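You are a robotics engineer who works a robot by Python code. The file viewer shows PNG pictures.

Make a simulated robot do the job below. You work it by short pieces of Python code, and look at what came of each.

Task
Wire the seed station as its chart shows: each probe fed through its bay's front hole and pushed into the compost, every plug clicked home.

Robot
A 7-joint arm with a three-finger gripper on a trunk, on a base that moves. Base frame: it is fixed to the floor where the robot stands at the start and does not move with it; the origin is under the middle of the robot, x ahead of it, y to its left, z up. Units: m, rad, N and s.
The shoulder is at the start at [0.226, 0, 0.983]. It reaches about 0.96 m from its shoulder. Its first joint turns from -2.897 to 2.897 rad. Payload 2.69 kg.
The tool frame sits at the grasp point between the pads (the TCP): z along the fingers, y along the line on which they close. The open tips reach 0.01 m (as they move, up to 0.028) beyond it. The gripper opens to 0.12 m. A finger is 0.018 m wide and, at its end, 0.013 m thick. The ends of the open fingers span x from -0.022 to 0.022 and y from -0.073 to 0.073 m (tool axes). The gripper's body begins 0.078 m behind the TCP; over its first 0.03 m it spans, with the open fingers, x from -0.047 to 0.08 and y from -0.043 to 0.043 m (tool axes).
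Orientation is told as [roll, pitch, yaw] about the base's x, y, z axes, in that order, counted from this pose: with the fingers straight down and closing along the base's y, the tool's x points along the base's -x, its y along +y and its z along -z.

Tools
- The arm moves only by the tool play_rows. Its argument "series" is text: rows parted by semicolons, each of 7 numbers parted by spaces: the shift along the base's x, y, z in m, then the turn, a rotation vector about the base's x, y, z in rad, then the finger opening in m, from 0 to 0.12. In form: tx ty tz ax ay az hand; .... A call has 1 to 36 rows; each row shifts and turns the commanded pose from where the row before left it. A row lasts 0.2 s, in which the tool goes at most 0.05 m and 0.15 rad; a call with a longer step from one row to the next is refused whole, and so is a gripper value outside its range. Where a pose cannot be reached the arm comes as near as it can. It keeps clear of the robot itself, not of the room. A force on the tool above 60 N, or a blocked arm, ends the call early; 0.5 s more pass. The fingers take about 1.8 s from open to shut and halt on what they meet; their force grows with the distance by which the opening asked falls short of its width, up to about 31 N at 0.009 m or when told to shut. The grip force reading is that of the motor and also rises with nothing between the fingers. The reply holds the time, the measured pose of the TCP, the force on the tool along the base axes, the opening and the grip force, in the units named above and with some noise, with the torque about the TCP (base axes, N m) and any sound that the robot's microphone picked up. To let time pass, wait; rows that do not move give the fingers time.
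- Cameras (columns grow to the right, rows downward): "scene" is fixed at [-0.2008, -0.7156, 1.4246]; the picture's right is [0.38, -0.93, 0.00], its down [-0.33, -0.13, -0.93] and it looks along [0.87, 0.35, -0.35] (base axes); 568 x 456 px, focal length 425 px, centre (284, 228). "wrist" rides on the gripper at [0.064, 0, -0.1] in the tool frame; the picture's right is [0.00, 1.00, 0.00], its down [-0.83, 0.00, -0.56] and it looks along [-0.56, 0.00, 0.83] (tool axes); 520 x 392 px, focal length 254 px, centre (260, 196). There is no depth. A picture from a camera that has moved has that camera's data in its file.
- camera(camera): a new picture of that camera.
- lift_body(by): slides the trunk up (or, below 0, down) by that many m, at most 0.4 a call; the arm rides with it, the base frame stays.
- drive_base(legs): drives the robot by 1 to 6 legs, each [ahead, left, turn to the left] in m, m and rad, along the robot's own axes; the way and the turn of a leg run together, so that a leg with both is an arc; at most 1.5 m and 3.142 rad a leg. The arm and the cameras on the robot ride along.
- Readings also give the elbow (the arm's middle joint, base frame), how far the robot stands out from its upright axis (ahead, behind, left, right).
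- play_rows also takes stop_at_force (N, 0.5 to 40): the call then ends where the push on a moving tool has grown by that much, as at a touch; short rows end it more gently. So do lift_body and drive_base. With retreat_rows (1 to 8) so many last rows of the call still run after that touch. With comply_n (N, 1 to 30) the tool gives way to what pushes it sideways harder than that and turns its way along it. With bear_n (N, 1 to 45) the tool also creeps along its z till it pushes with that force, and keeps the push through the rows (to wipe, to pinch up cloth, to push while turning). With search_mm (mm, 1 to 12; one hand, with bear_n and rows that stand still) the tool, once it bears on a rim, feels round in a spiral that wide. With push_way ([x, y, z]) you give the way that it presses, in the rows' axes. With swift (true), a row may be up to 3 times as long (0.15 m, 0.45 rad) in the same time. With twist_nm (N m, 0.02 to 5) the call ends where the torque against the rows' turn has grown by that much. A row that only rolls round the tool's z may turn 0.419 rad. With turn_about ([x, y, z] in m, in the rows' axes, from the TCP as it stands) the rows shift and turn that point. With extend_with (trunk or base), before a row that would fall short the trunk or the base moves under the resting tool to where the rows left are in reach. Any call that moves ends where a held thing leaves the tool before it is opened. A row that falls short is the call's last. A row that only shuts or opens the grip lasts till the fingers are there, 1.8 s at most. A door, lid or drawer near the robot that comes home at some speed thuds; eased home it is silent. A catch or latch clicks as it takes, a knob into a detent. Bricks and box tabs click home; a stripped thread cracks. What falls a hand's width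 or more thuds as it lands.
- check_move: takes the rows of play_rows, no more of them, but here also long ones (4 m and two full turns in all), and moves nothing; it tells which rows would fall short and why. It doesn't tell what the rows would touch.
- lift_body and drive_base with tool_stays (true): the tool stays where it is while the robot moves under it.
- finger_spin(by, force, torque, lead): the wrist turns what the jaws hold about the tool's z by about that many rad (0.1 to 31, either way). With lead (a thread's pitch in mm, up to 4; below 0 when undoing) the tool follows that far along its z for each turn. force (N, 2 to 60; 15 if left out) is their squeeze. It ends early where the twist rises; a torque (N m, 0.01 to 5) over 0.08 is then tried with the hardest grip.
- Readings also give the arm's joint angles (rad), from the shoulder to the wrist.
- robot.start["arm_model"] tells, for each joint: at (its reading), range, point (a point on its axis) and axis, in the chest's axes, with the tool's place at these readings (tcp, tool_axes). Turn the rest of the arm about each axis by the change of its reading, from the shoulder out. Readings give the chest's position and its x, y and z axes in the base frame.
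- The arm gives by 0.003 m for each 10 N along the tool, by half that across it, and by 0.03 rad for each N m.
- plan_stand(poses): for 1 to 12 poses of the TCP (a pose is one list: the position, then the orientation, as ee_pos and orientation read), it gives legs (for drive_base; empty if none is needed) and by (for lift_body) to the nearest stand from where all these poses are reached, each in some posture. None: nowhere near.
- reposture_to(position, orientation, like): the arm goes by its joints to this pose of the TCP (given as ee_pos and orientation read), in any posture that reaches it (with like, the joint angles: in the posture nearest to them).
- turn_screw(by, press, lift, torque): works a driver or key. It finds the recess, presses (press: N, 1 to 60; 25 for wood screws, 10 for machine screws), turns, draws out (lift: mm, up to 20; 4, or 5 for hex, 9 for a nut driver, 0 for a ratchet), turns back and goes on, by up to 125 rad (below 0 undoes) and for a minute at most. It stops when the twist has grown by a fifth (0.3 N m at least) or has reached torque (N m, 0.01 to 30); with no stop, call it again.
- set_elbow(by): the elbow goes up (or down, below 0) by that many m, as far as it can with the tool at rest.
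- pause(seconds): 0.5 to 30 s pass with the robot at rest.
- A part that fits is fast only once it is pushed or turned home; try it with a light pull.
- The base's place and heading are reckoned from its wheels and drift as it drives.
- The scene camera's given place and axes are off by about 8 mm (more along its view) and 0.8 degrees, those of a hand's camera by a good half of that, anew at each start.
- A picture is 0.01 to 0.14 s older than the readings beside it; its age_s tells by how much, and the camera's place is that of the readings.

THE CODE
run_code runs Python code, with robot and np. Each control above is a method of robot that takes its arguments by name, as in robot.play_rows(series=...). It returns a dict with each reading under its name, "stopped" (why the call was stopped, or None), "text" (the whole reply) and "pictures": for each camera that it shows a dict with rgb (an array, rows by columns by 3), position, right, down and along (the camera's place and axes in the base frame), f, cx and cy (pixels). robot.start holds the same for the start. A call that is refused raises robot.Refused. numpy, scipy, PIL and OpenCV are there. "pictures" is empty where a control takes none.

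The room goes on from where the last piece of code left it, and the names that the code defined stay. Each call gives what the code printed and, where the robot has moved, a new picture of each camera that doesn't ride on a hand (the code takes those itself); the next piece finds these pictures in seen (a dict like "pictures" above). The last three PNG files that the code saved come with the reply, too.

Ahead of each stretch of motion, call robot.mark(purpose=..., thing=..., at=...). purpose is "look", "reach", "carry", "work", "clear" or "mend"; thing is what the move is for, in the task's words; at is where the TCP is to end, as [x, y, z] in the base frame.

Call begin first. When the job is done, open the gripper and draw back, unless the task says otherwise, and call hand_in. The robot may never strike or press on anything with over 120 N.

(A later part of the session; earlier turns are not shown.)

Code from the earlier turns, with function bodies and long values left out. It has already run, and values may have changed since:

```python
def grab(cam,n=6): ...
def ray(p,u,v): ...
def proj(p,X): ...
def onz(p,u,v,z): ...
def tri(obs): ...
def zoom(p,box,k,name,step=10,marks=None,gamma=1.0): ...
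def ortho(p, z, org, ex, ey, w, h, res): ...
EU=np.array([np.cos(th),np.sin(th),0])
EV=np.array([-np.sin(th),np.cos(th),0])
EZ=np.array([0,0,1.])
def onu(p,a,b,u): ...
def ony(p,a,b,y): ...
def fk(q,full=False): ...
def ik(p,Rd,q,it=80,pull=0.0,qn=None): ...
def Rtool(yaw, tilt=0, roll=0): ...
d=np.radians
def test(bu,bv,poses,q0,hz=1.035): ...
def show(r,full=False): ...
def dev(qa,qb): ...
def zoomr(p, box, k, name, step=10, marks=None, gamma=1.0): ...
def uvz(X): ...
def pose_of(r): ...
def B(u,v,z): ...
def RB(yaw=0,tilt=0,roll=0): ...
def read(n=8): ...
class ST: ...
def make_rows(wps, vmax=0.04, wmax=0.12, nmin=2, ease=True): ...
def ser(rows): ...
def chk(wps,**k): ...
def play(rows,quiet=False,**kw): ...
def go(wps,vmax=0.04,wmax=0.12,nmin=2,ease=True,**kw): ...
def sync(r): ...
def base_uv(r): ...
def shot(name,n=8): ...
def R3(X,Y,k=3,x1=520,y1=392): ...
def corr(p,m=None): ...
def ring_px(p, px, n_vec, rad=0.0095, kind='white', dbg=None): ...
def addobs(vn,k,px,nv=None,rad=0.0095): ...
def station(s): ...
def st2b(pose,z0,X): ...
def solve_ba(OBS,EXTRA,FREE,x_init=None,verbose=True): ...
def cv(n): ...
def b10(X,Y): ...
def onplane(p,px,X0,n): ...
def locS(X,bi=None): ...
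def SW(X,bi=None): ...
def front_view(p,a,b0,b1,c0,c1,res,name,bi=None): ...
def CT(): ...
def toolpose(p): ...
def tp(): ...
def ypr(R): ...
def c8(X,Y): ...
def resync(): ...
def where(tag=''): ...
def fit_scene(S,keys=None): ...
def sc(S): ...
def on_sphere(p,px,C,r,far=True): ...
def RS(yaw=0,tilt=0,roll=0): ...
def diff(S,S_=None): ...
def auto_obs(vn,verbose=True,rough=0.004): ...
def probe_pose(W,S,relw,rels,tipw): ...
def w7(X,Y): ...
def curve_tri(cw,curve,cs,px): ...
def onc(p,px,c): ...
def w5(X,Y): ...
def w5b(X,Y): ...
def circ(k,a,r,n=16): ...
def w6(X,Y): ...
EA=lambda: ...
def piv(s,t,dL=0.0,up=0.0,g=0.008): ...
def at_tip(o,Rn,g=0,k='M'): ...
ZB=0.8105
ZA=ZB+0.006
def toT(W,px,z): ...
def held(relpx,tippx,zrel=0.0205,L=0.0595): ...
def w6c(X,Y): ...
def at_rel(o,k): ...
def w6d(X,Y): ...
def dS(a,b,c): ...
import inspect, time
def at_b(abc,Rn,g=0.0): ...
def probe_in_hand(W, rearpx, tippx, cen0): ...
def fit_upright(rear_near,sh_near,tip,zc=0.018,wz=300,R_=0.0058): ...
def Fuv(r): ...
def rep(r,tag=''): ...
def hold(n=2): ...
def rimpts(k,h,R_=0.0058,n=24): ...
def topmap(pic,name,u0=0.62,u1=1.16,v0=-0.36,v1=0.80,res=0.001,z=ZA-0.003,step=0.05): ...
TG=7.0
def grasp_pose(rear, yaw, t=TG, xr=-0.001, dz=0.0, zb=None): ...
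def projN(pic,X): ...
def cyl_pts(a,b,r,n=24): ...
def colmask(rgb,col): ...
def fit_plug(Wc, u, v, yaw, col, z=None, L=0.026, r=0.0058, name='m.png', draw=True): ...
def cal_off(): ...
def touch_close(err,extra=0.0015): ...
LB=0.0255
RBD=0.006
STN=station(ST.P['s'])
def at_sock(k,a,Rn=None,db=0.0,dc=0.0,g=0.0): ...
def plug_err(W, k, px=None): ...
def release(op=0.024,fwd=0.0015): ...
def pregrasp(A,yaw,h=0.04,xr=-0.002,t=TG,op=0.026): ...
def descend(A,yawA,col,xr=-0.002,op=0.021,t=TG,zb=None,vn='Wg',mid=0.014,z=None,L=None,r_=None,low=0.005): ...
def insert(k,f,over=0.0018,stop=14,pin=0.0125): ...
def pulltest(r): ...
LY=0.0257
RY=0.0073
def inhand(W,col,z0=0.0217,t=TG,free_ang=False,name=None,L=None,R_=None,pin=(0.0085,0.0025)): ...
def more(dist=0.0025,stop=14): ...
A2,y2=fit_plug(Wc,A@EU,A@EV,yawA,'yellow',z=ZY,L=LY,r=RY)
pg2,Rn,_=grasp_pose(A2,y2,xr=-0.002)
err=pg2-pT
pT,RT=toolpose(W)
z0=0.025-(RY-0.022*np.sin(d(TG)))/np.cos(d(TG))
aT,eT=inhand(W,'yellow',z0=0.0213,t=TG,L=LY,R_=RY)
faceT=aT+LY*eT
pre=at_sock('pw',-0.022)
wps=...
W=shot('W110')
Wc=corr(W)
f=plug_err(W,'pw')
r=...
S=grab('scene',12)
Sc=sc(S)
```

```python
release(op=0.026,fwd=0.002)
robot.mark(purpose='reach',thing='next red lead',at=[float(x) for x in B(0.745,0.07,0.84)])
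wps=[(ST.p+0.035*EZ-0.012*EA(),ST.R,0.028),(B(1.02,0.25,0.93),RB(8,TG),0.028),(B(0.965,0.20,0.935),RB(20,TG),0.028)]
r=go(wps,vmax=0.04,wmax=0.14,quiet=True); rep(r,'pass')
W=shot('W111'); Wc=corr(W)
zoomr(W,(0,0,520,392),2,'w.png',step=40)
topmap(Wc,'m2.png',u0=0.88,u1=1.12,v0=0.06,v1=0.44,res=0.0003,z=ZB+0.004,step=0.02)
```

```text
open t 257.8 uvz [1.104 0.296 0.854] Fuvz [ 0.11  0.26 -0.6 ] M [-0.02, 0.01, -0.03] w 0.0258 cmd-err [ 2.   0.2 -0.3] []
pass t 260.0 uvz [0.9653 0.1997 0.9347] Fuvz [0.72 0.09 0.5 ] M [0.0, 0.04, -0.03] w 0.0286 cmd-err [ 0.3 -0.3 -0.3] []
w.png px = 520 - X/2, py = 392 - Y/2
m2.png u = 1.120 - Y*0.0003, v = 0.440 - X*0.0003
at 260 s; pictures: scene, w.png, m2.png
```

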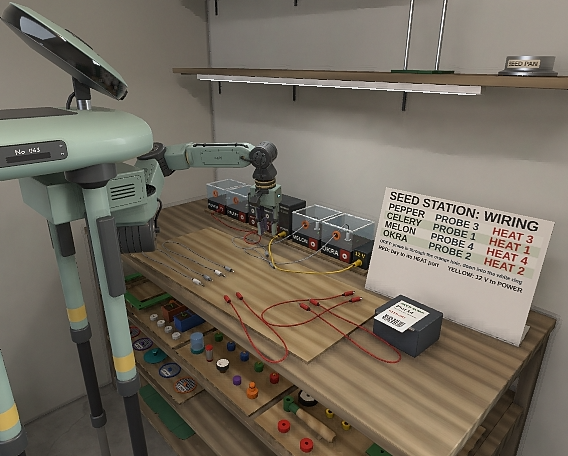

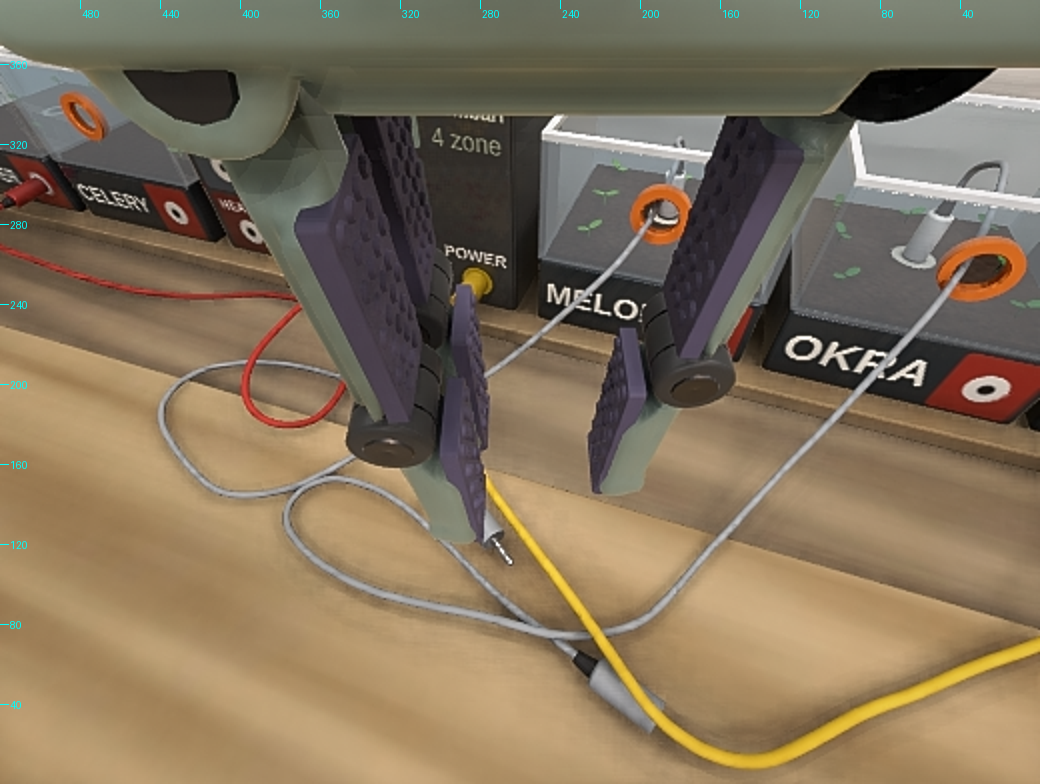

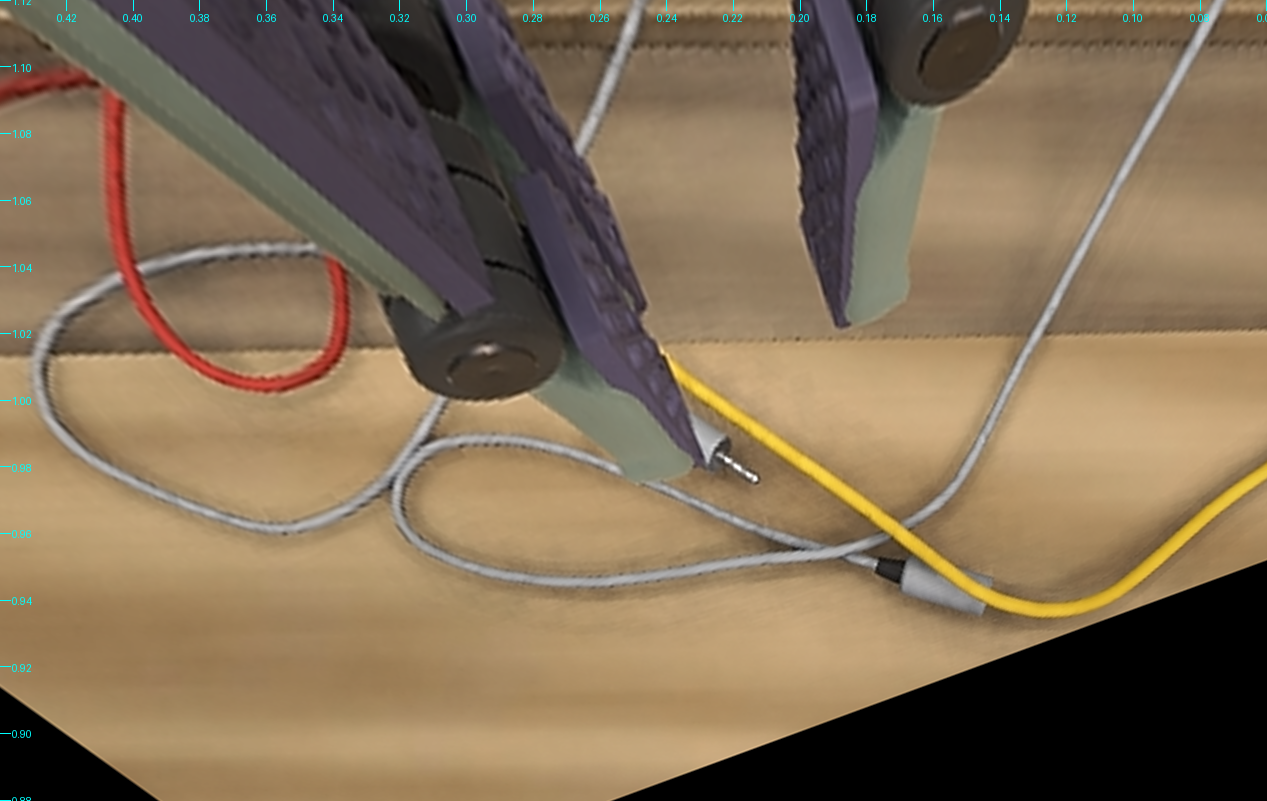

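```python
Pc=B(0.9858,0.275,ZB+0.025)
Rp=RB(-102,0)
robot.mark(purpose='reach',thing='grey cable of the OKRA lead, to free its plug',at=[float(x) for x in Pc])
wps=[(B(0.975,0.25,0.905),RB(-45,3),0.018),(Pc+0.030*EZ,Rp,0.014)]
print(chk(wps)['text'])
r=go(wps,vmax=0.03,wmax=0.14,quiet=True); rep(r,'pre')
W=shot('W112'); Wc=corr(W)
zoomr(W,(100,0,420,280),3,'w.png',step=20)
topmap(Wc,'m2.png',u0=0.93,u1=1.05,v0=0.20,v1=0.35,res=0.00015,z=ZB+0.0016,step=0.01)
```

```text
every row is in reach
every row is in reach
pre t 263.9 uvz [0.9862 0.2737 0.8637] Fuvz [ 0.67  1.48 -0.6 ] M [0.02, -0.03, 0.0] w 0.0147 cmd-err [ 0.4 -1.3 -1.8] []
w.png px = 420 - X/3, py = 280 - Y/3
m2.png u = 1.050 - Y*0.00015, v = 0.350 - X*0.00015
at 264 s; pictures: scene, w.png, m2.png
```

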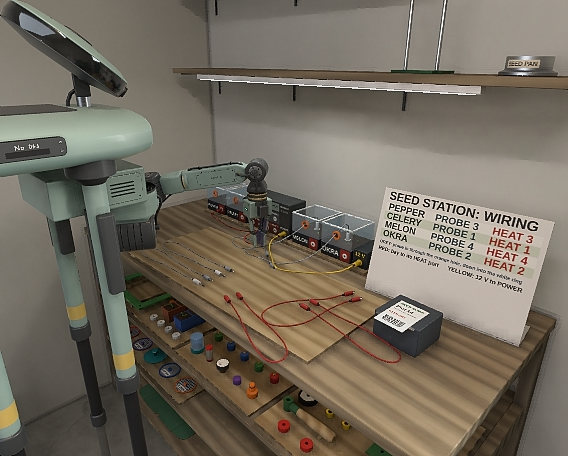

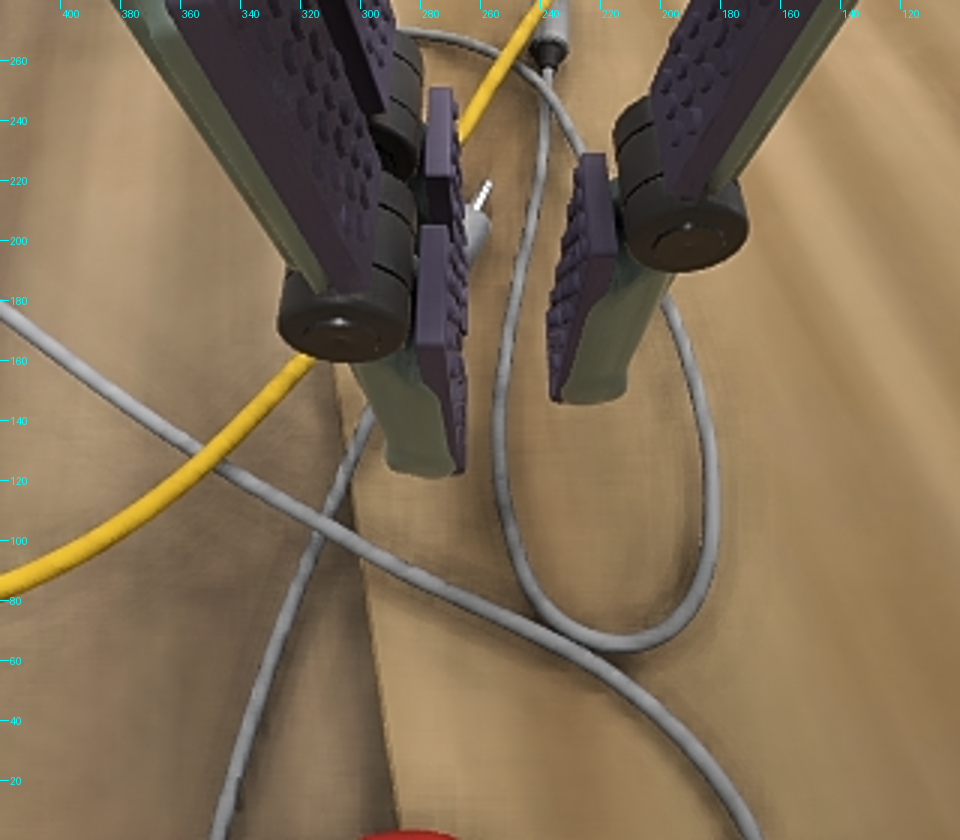

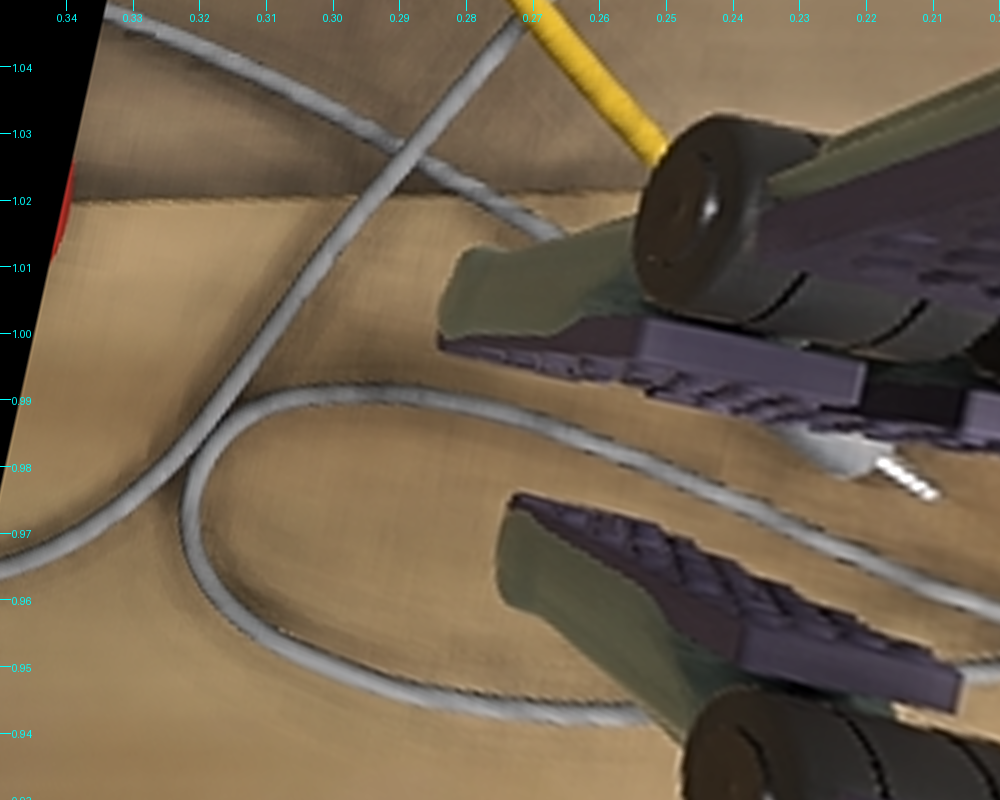

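```python
pT,RT=toolpose(W)
Pc=B(0.9882,0.2770,ZB+0.0252)
dP=Pc-pT
r=go([(ST.p+dP+0.006*EZ,RB(-101.5,0),0.010)],vmax=0.012,quiet=True); rep(r,'near')
r=go([(ST.p-0.009*EZ,ST.R,0.010)],vmax=0.003,stop_at_force=2.5,quiet=True); rep(r,'touch')
W=shot('W113'); zoomr(W,(190,80,320,250),5,'w1.png',step=10); where()
```

```text
near t 264.8 uvz [0.9887 0.2772 0.8423] Fuvz [ 0.05  0.13 -1.1 ] M [-0.01, -0.01, -0.02] w 0.0094 cmd-err [ 1.7 -0.7  0.4] []
touch t 266.3 uvz [0.9877 0.2767 0.8364] Fuvz [0.07 0.35 0.4 ] M [-0.02, -0.01, 0.0] w 0.0094 cmd-err [0. 0. 0.] ['stopped in row 5: the force on the tool chang']
w1.png px = 320 - X/5, py = 250 - Y/5
 true uvz [0.9879 0.2772 0.8367] ypr [-101.53    0.21   -0.16] vs cmd mm [0.2 0.5 0.3]
at 266 s; pictures: scene, w1.png
```

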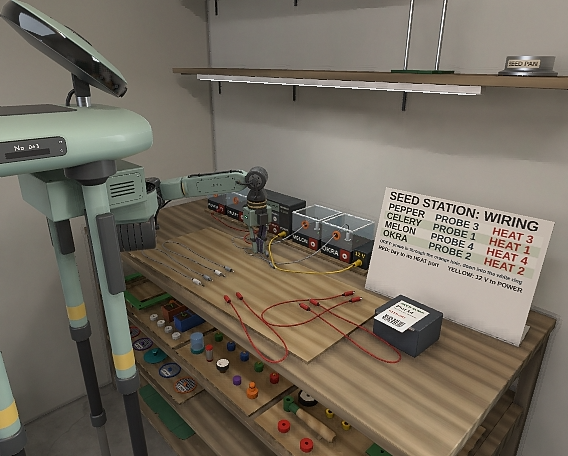

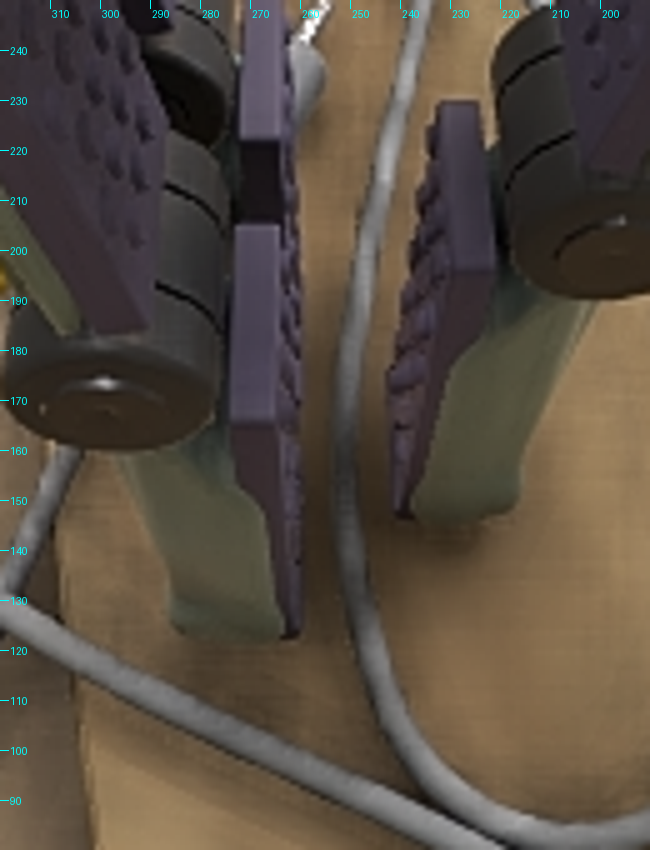

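```python
r=play([[0,0,0,0,0,0,0.0]],quiet=True); rep(r,'close')
robot.mark(purpose='carry',thing='grey plug of the OKRA lead, out to a clear spot',at=[float(x) for x in B(0.93,0.32,0.84)])
if r['grip_width']>0.001:
    wps=[(ST.p+0.02*EZ+0.006*EV,ST.R,0.0),(B(0.975,0.335,0.895),RB(-85,0),0.0),(B(0.95,0.375,0.945),RB(-45,0),0.0)]
    r=go(wps,vmax=0.025,wmax=0.14,quiet=True); rep(r,'up')
S=grab('scene',8); zoom(S,(190,175,370,295),7,'s.png')
W=shot('W114'); zoomr(W,(0,0,520,392),2,'w.png',step=40)
```

```text
close t 267.3 uvz [0.9877 0.2767 0.8364] Fuvz [0.11 0.21 0.  ] M [-0.05, 0.01, 0.03] w 0.0018 cmd-err [0. 0. 0.] []
up t 269.9 uvz [0.9487 0.3763 0.9461] Fuvz [-0.83 -0.35  0.3 ] M [0.01, -0.01, 0.02] w 0.0018 cmd-err [-1.3  1.3  1.1] []
w.png px = 520 - X/2, py = 392 - Y/2
at 270 s; pictures: scene, s.png, w.png
```

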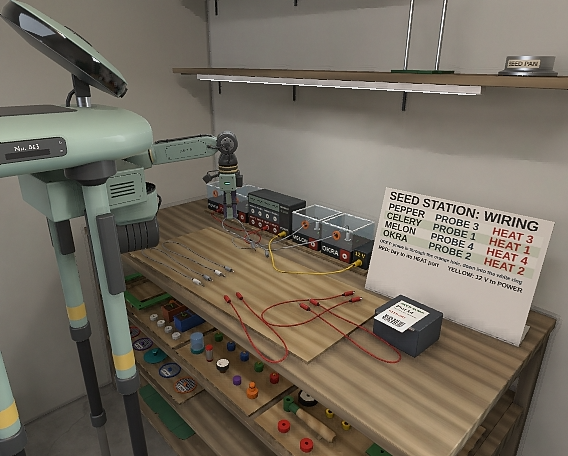

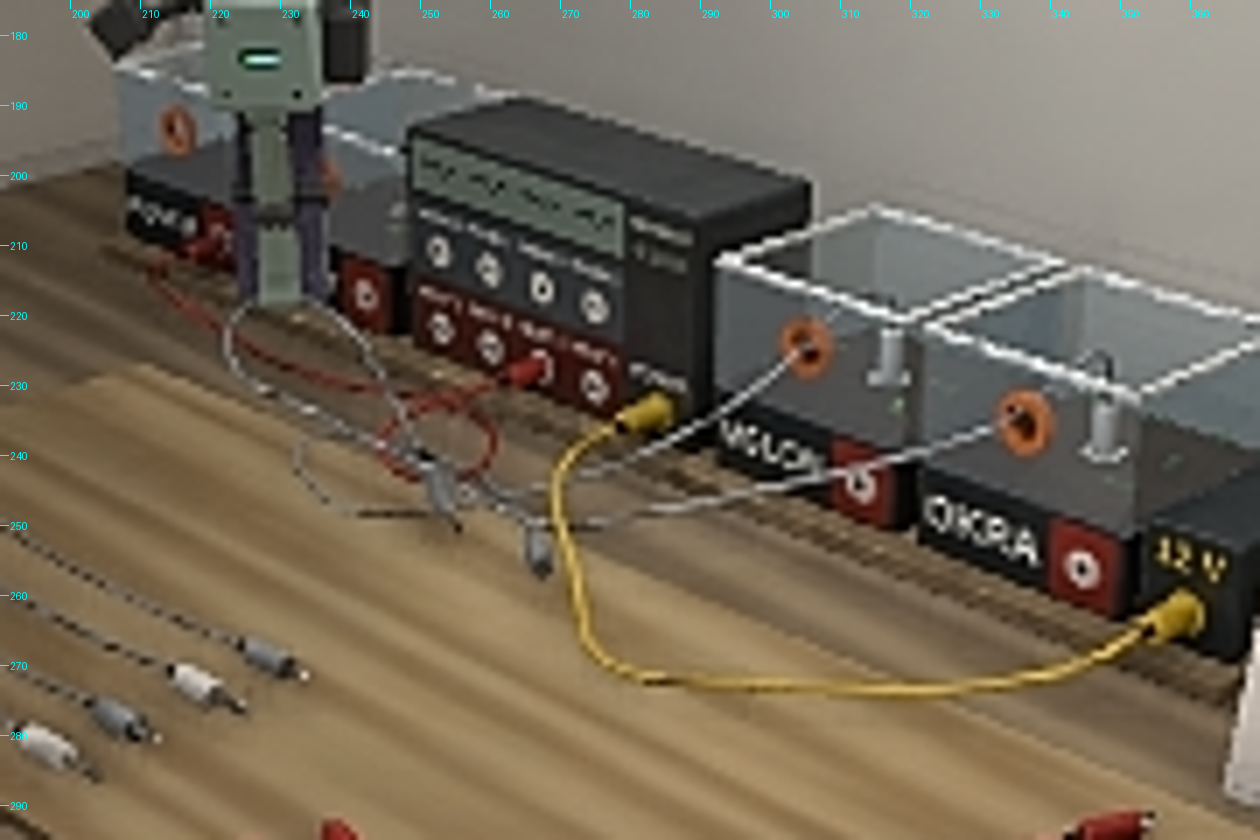

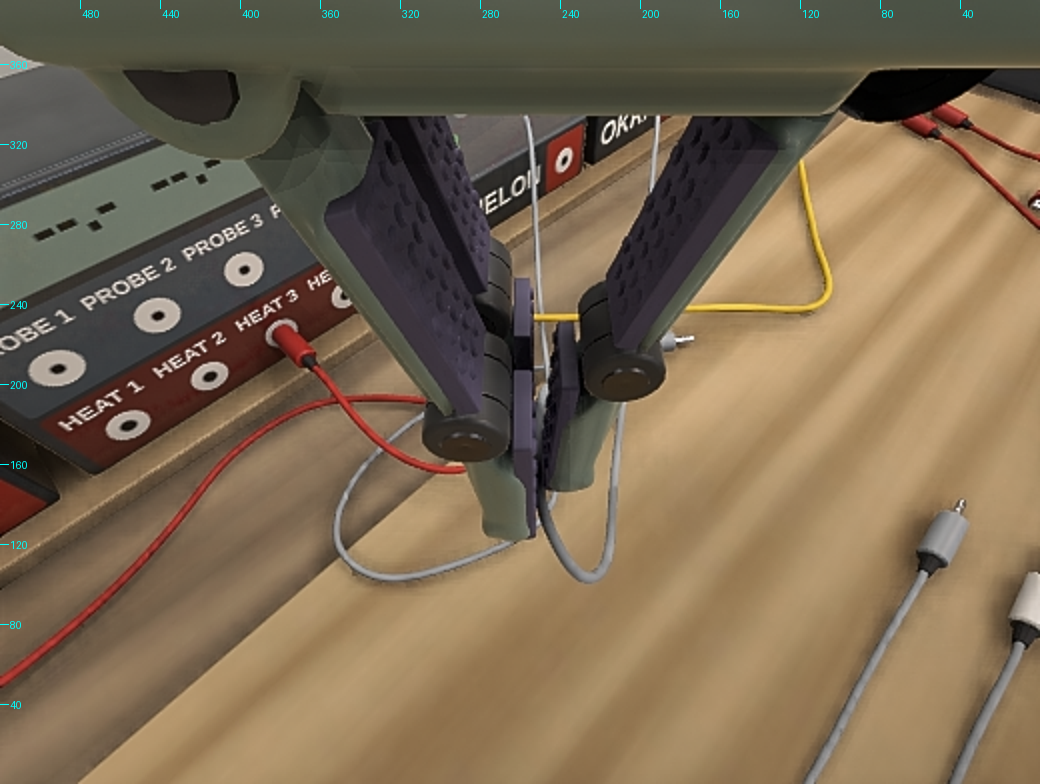

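```python
wps=[(B(0.93,0.372,0.962),RB(20,0),0.0),(B(0.922,0.378,0.958),RB(95,0),0.0)]
print(chk(wps)['text'])
r=go(wps,vmax=0.025,wmax=0.13,quiet=True); rep(r,'swing')
S=grab('scene',8); zoom(S,(170,175,350,295),7,'s.png')
W=shot('W115'); zoomr(W,(0,0,520,392),2,'w.png',step=40)
```

```text
every row is in reach
every row is in reach
swing t 274.4 uvz [0.9219 0.3789 0.9572] Fuvz [ 0.22 -0.01  0.1 ] M [-0.03, 0.0, 0.02] w 0.0014 cmd-err [-0.1  0.9 -0.8] []
w.png px = 520 - X/2, py = 392 - Y/2
at 274 s; pictures: scene, s.png, w.png
```

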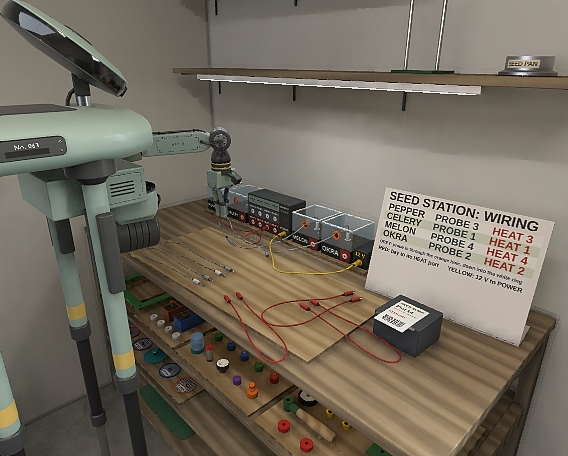

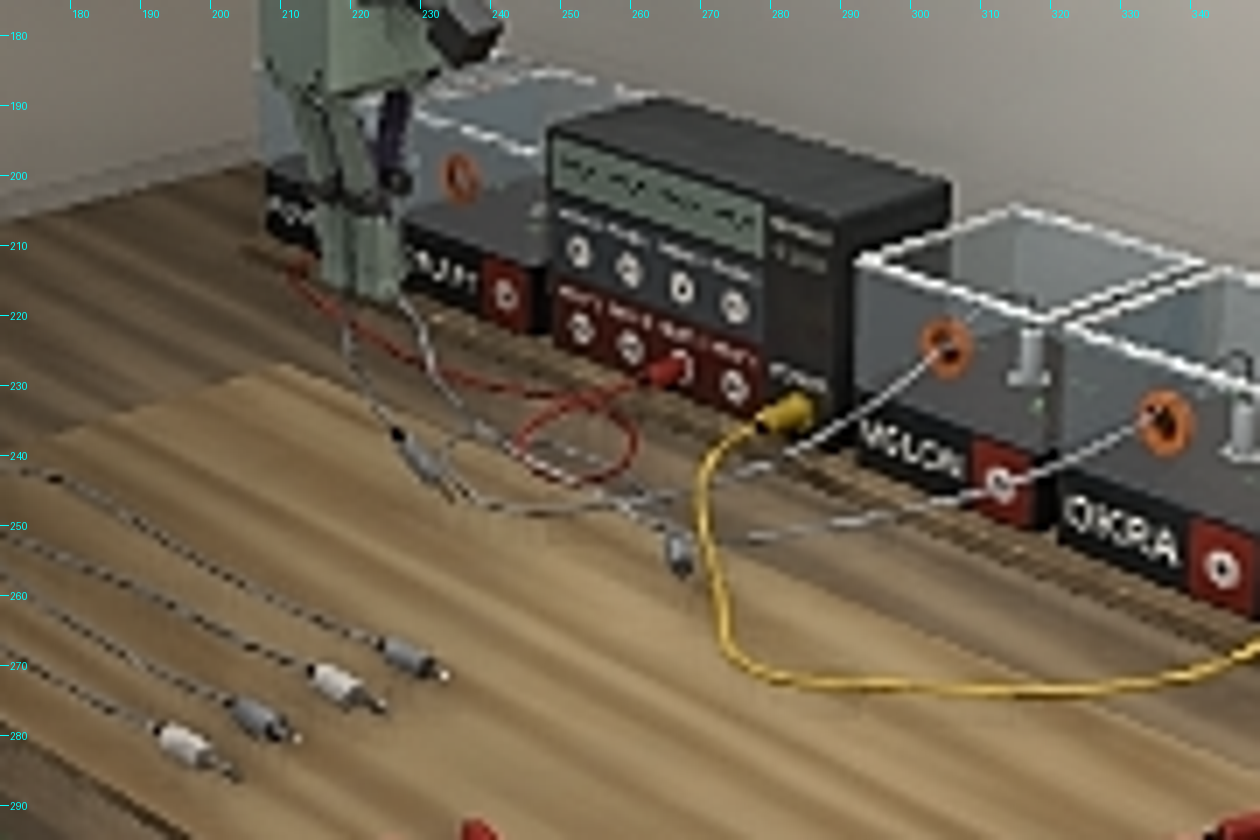

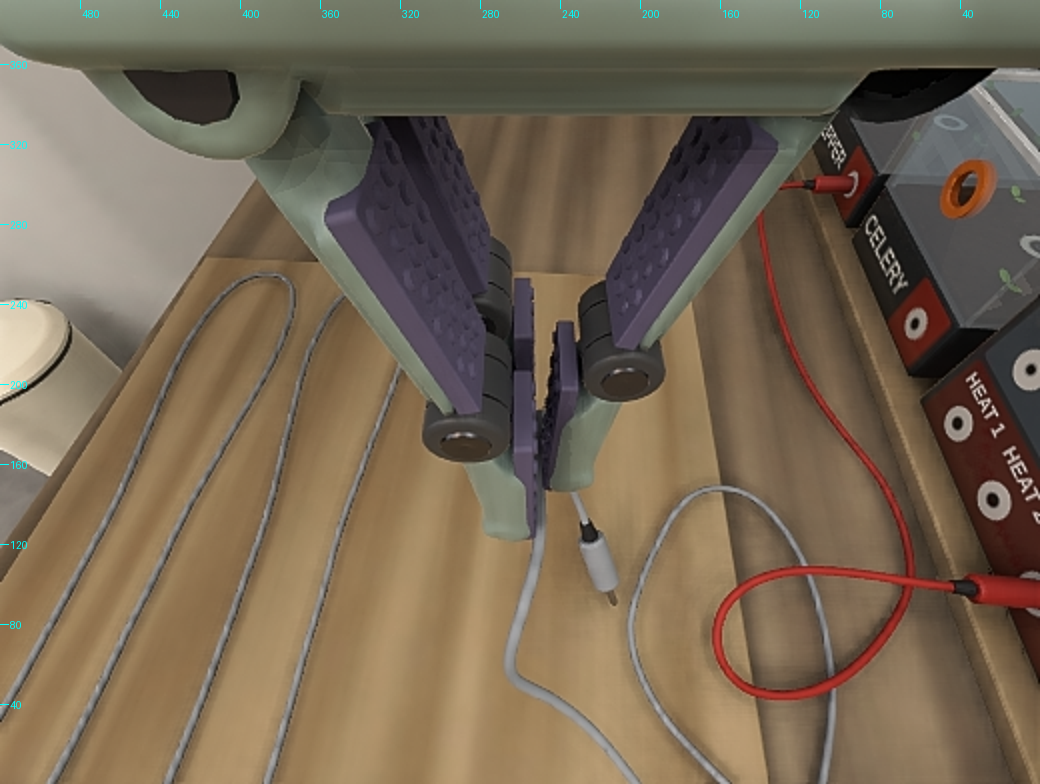

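```python
r=go([(B(0.895,0.402,0.978),RB(118,0),0.0)],vmax=0.02,wmax=0.1,stop_at_force=3,quiet=True); rep(r,'out')
S=grab('scene',8); zoom(S,(170,175,350,295),7,'s.png')
W=shot('W116'); zoomr(W,(0,0,520,392),2,'w.png',step=40)
```

```text
out t 276.7 uvz [0.896  0.4031 0.977 ] Fuvz [ 0.04 -0.09  0.6 ] M [0.0, 0.0, -0.01] w 0.0014 cmd-err [ 1.   1.1 -1. ] []
w.png px = 520 - X/2, py = 392 - Y/2
at 278 s; pictures: scene, s.png, w.png
```

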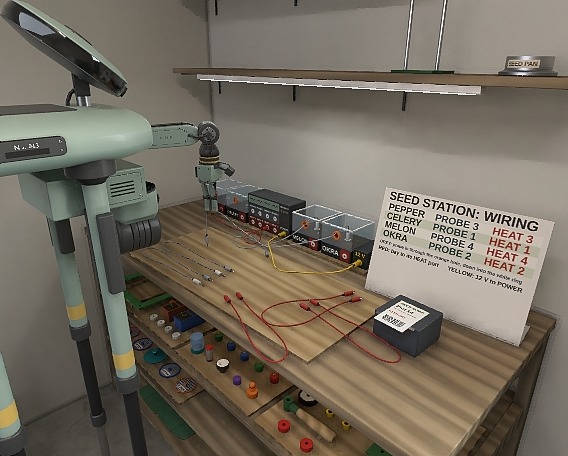

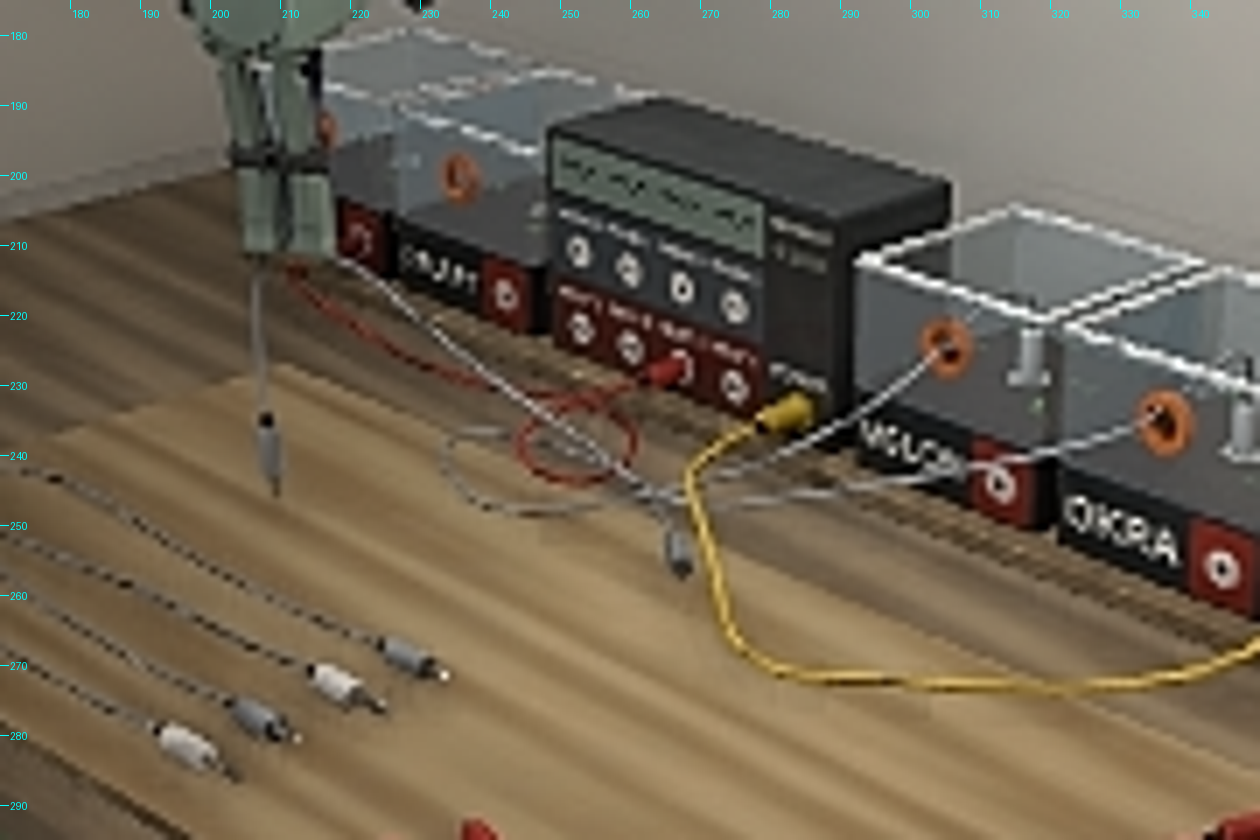

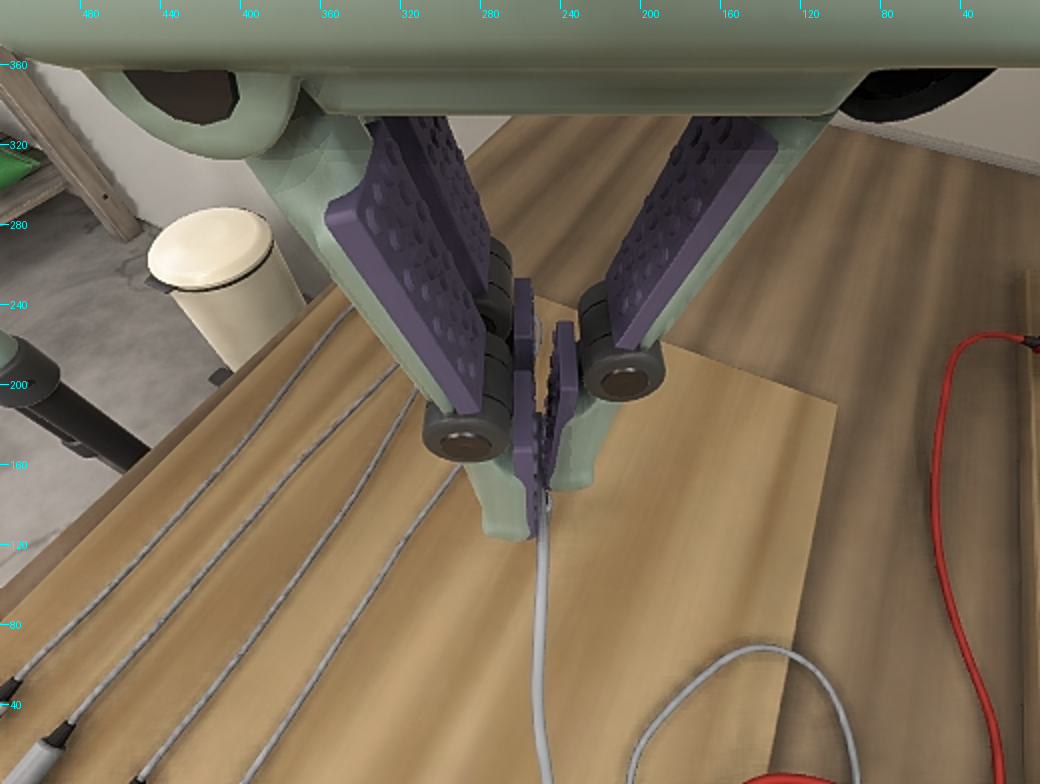

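```python
nose=B(0.890,0.412,ZB); bk=-(np.cos(d(110))*EU+np.sin(d(110))*EV)
wps=[(nose+x*bk+(h+0.025)*EZ,RB(y_,0),0.0) for x,h,y_ in ((0.018,0.128,116),(0.055,0.108,113),(0.095,0.065,110),(0.122,0.012,110))]
r=go(wps,vmax=0.022,wmax=0.1,quiet=True); rep(r,'lay')
robot.mark(purpose='clear',thing='grey cable of the OKRA lead',at=[float(x) for x in ST.p+0.05*EZ])
r=go([(ST.p,ST.R,0.016)],nmin=2,quiet=True)
r=go([(ST.p+0.05*EZ-0.01*EU,RB(105,3),0.024)],vmax=0.025,quiet=True); rep(r,'up')
S=grab('scene',12); zoom(S,(170,175,350,295),7,'s.png')
W=shot('W117'); zoomr(W,(0,0,520,392),2,'w.png',step=40)
```

```text
lay t 280.1 uvz [0.9321 0.2974 0.8479] Fuvz [0.41 0.06 0.9 ] M [-0.03, -0.02, 0.02] w 0.0014 cmd-err [0.4 0.1 0.4] []
up t 282.2 uvz [0.9223 0.2977 0.899 ] Fuvz [ 0.28  0.12 -0.4 ] M [-0.01, 0.0, -0.02] w 0.0244 cmd-err [0.6 0.4 1.5] []
w.png px = 520 - X/2, py = 392 - Y/2
at 282 s; pictures: scene, s.png, w.png
```

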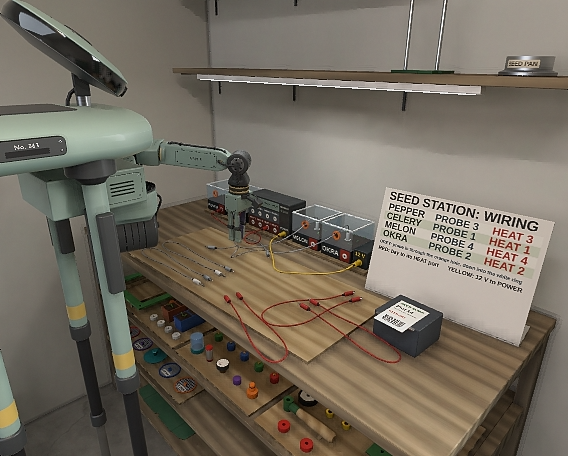

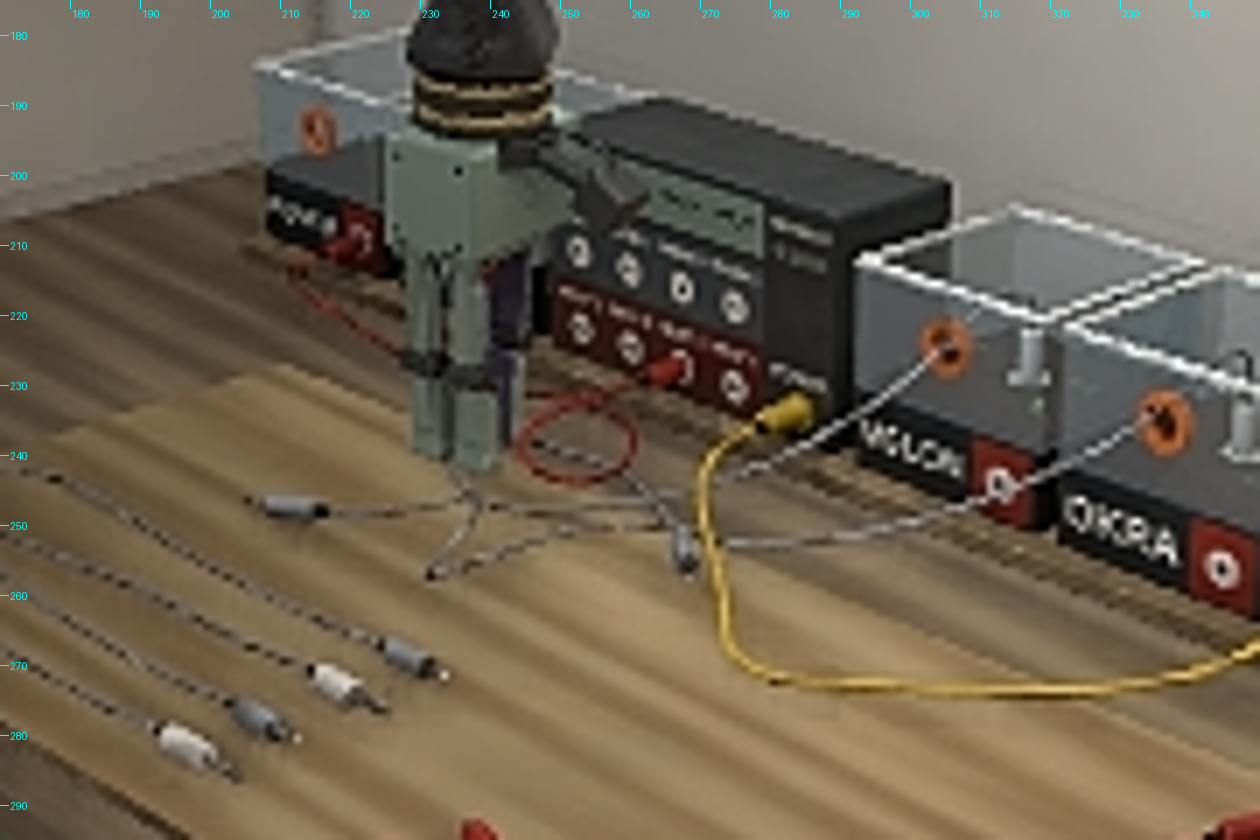

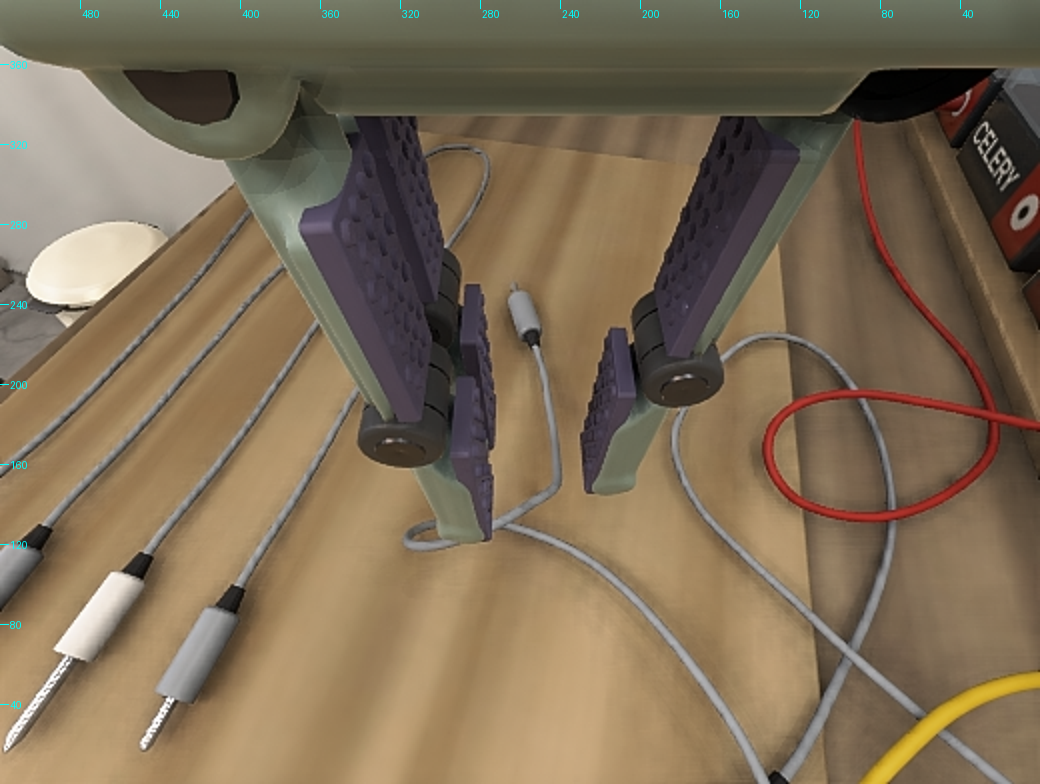

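```python
A=B(0.7445,0.072,ZA); yawA=70
pg,pre=pregrasp(A,yawA,h=0.045)
robot.mark(purpose='reach',thing='red lead plug, for the MELON socket',at=[float(x) for x in pg])
wps=[(B(0.84,0.19,0.915),RB(88,6),0.026),pre]
print(chk(wps+[(pg,pre[1],0.02)])['text'])
r=go(wps,vmax=0.04,wmax=0.14,quiet=True); rep(r,'pre'); print(r['joint angles'],uvz(np.array(r['elbow'])))
W=shot('W118'); Wc=corr(W)
zoomr(W,(0,0,520,392),2,'w.png',step=40)
A,yawA=fit_plug(Wc,A@EU,A@EV,yawA,'red',L=LB,r=RBD)
```

```text
would fall short: row 8, 10 (row 8: joint 2, 7 at its end (1 is at the shoulder); short by 0.021 m and 0.035 rad; another posture of the arm reaches the last pose; with extend_with the robot looks for a place from which the rows are in reach)
would fall short: row 8, 10 (row 8: joint 2, 7 at its end (1 is at the shoulder); short by 0.021 m and 0.035 rad; another posture of the arm reaches the last pose; with extend_with the robot looks for a place from which the rows are in reach)
pre t 284.4 uvz [0.7525 0.0789 0.8891] Fuvz [-0.12  0.28  0.  ] M [0.02, 0.03, 0.03] w 0.0254 cmd-err [11.6 16.9  6.1] []
[-0.703, 2.159, 1.405, 2.508, -2.054, -1.312, -3.016] [0.7786 0.3929 1.2397]
w.png px = 520 - X/2, py = 392 - Y/2
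rear u 0.7427 v 0.0671 yaw 73.4 fill 0.82
at 284 s; pictures: scene, w.png, m.png
```

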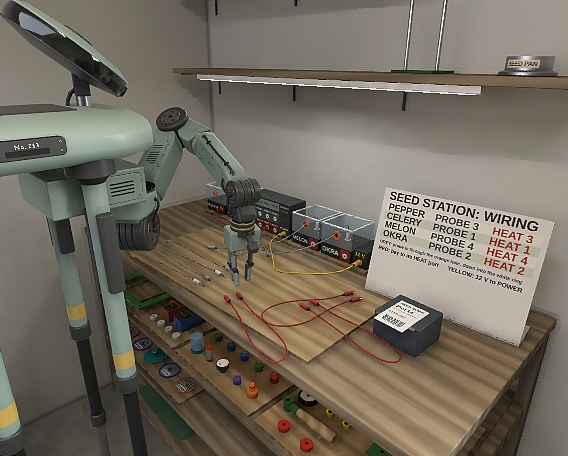

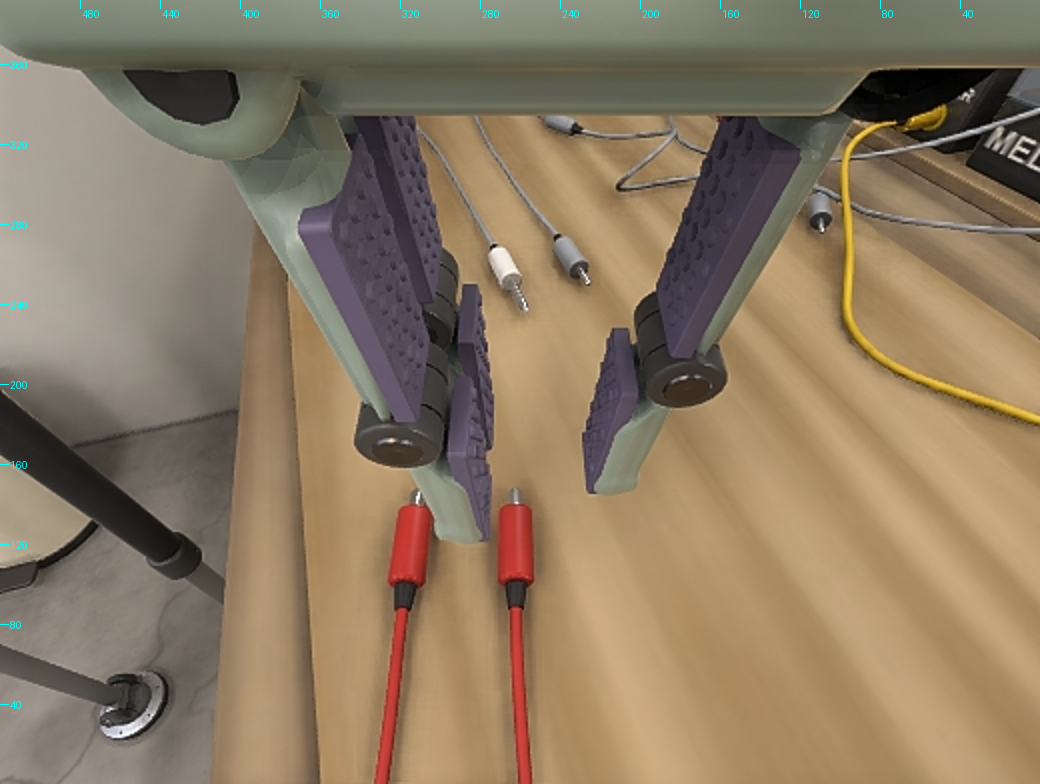

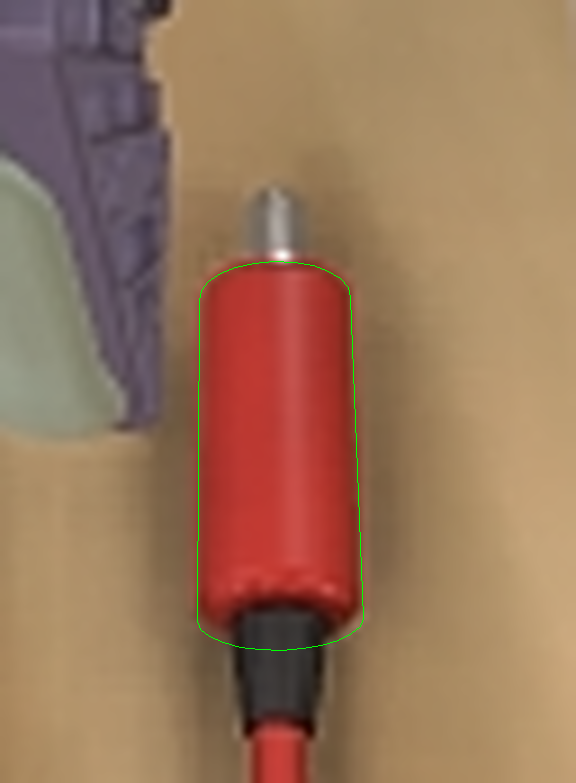

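```python
print(r['text'])
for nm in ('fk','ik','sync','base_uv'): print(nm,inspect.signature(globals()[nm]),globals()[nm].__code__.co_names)
am=robot.start['arm_model']; print(am if len(str(am))<2500 else str(am)[:2500])
```

```text
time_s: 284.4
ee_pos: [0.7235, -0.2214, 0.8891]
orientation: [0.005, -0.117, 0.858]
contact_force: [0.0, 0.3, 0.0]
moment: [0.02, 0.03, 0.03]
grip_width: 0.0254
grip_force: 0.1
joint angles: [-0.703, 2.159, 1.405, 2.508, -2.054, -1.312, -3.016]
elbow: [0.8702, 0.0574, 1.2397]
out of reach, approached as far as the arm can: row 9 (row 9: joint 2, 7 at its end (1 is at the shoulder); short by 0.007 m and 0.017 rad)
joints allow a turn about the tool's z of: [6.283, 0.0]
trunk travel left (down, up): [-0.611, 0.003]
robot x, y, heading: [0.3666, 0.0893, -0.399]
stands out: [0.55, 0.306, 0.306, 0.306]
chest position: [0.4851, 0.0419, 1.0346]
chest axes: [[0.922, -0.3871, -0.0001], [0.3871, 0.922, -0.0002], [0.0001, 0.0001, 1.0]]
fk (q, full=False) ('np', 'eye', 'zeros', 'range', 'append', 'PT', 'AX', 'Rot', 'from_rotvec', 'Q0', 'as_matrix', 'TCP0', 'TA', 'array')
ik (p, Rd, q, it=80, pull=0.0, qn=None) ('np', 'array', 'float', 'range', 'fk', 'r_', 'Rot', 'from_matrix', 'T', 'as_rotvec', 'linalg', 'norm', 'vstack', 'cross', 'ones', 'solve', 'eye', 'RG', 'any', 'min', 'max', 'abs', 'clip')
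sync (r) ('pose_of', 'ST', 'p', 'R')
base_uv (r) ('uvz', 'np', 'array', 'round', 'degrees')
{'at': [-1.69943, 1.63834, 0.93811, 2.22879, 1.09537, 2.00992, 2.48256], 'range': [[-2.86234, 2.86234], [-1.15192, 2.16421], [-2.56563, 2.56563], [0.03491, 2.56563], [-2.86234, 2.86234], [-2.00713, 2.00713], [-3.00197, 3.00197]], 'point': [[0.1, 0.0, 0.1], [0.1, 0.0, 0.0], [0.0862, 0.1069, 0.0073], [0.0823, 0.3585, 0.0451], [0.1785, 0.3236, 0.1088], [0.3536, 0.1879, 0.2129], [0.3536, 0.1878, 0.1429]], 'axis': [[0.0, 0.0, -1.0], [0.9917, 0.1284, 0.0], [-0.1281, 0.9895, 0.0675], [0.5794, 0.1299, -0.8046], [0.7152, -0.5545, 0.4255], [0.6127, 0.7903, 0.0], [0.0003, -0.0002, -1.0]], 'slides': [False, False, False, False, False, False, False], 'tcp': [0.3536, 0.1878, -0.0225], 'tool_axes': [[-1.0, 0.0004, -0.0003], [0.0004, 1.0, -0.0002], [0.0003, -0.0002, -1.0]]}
at 284 s; pictures: none, as the robot has not moved
```

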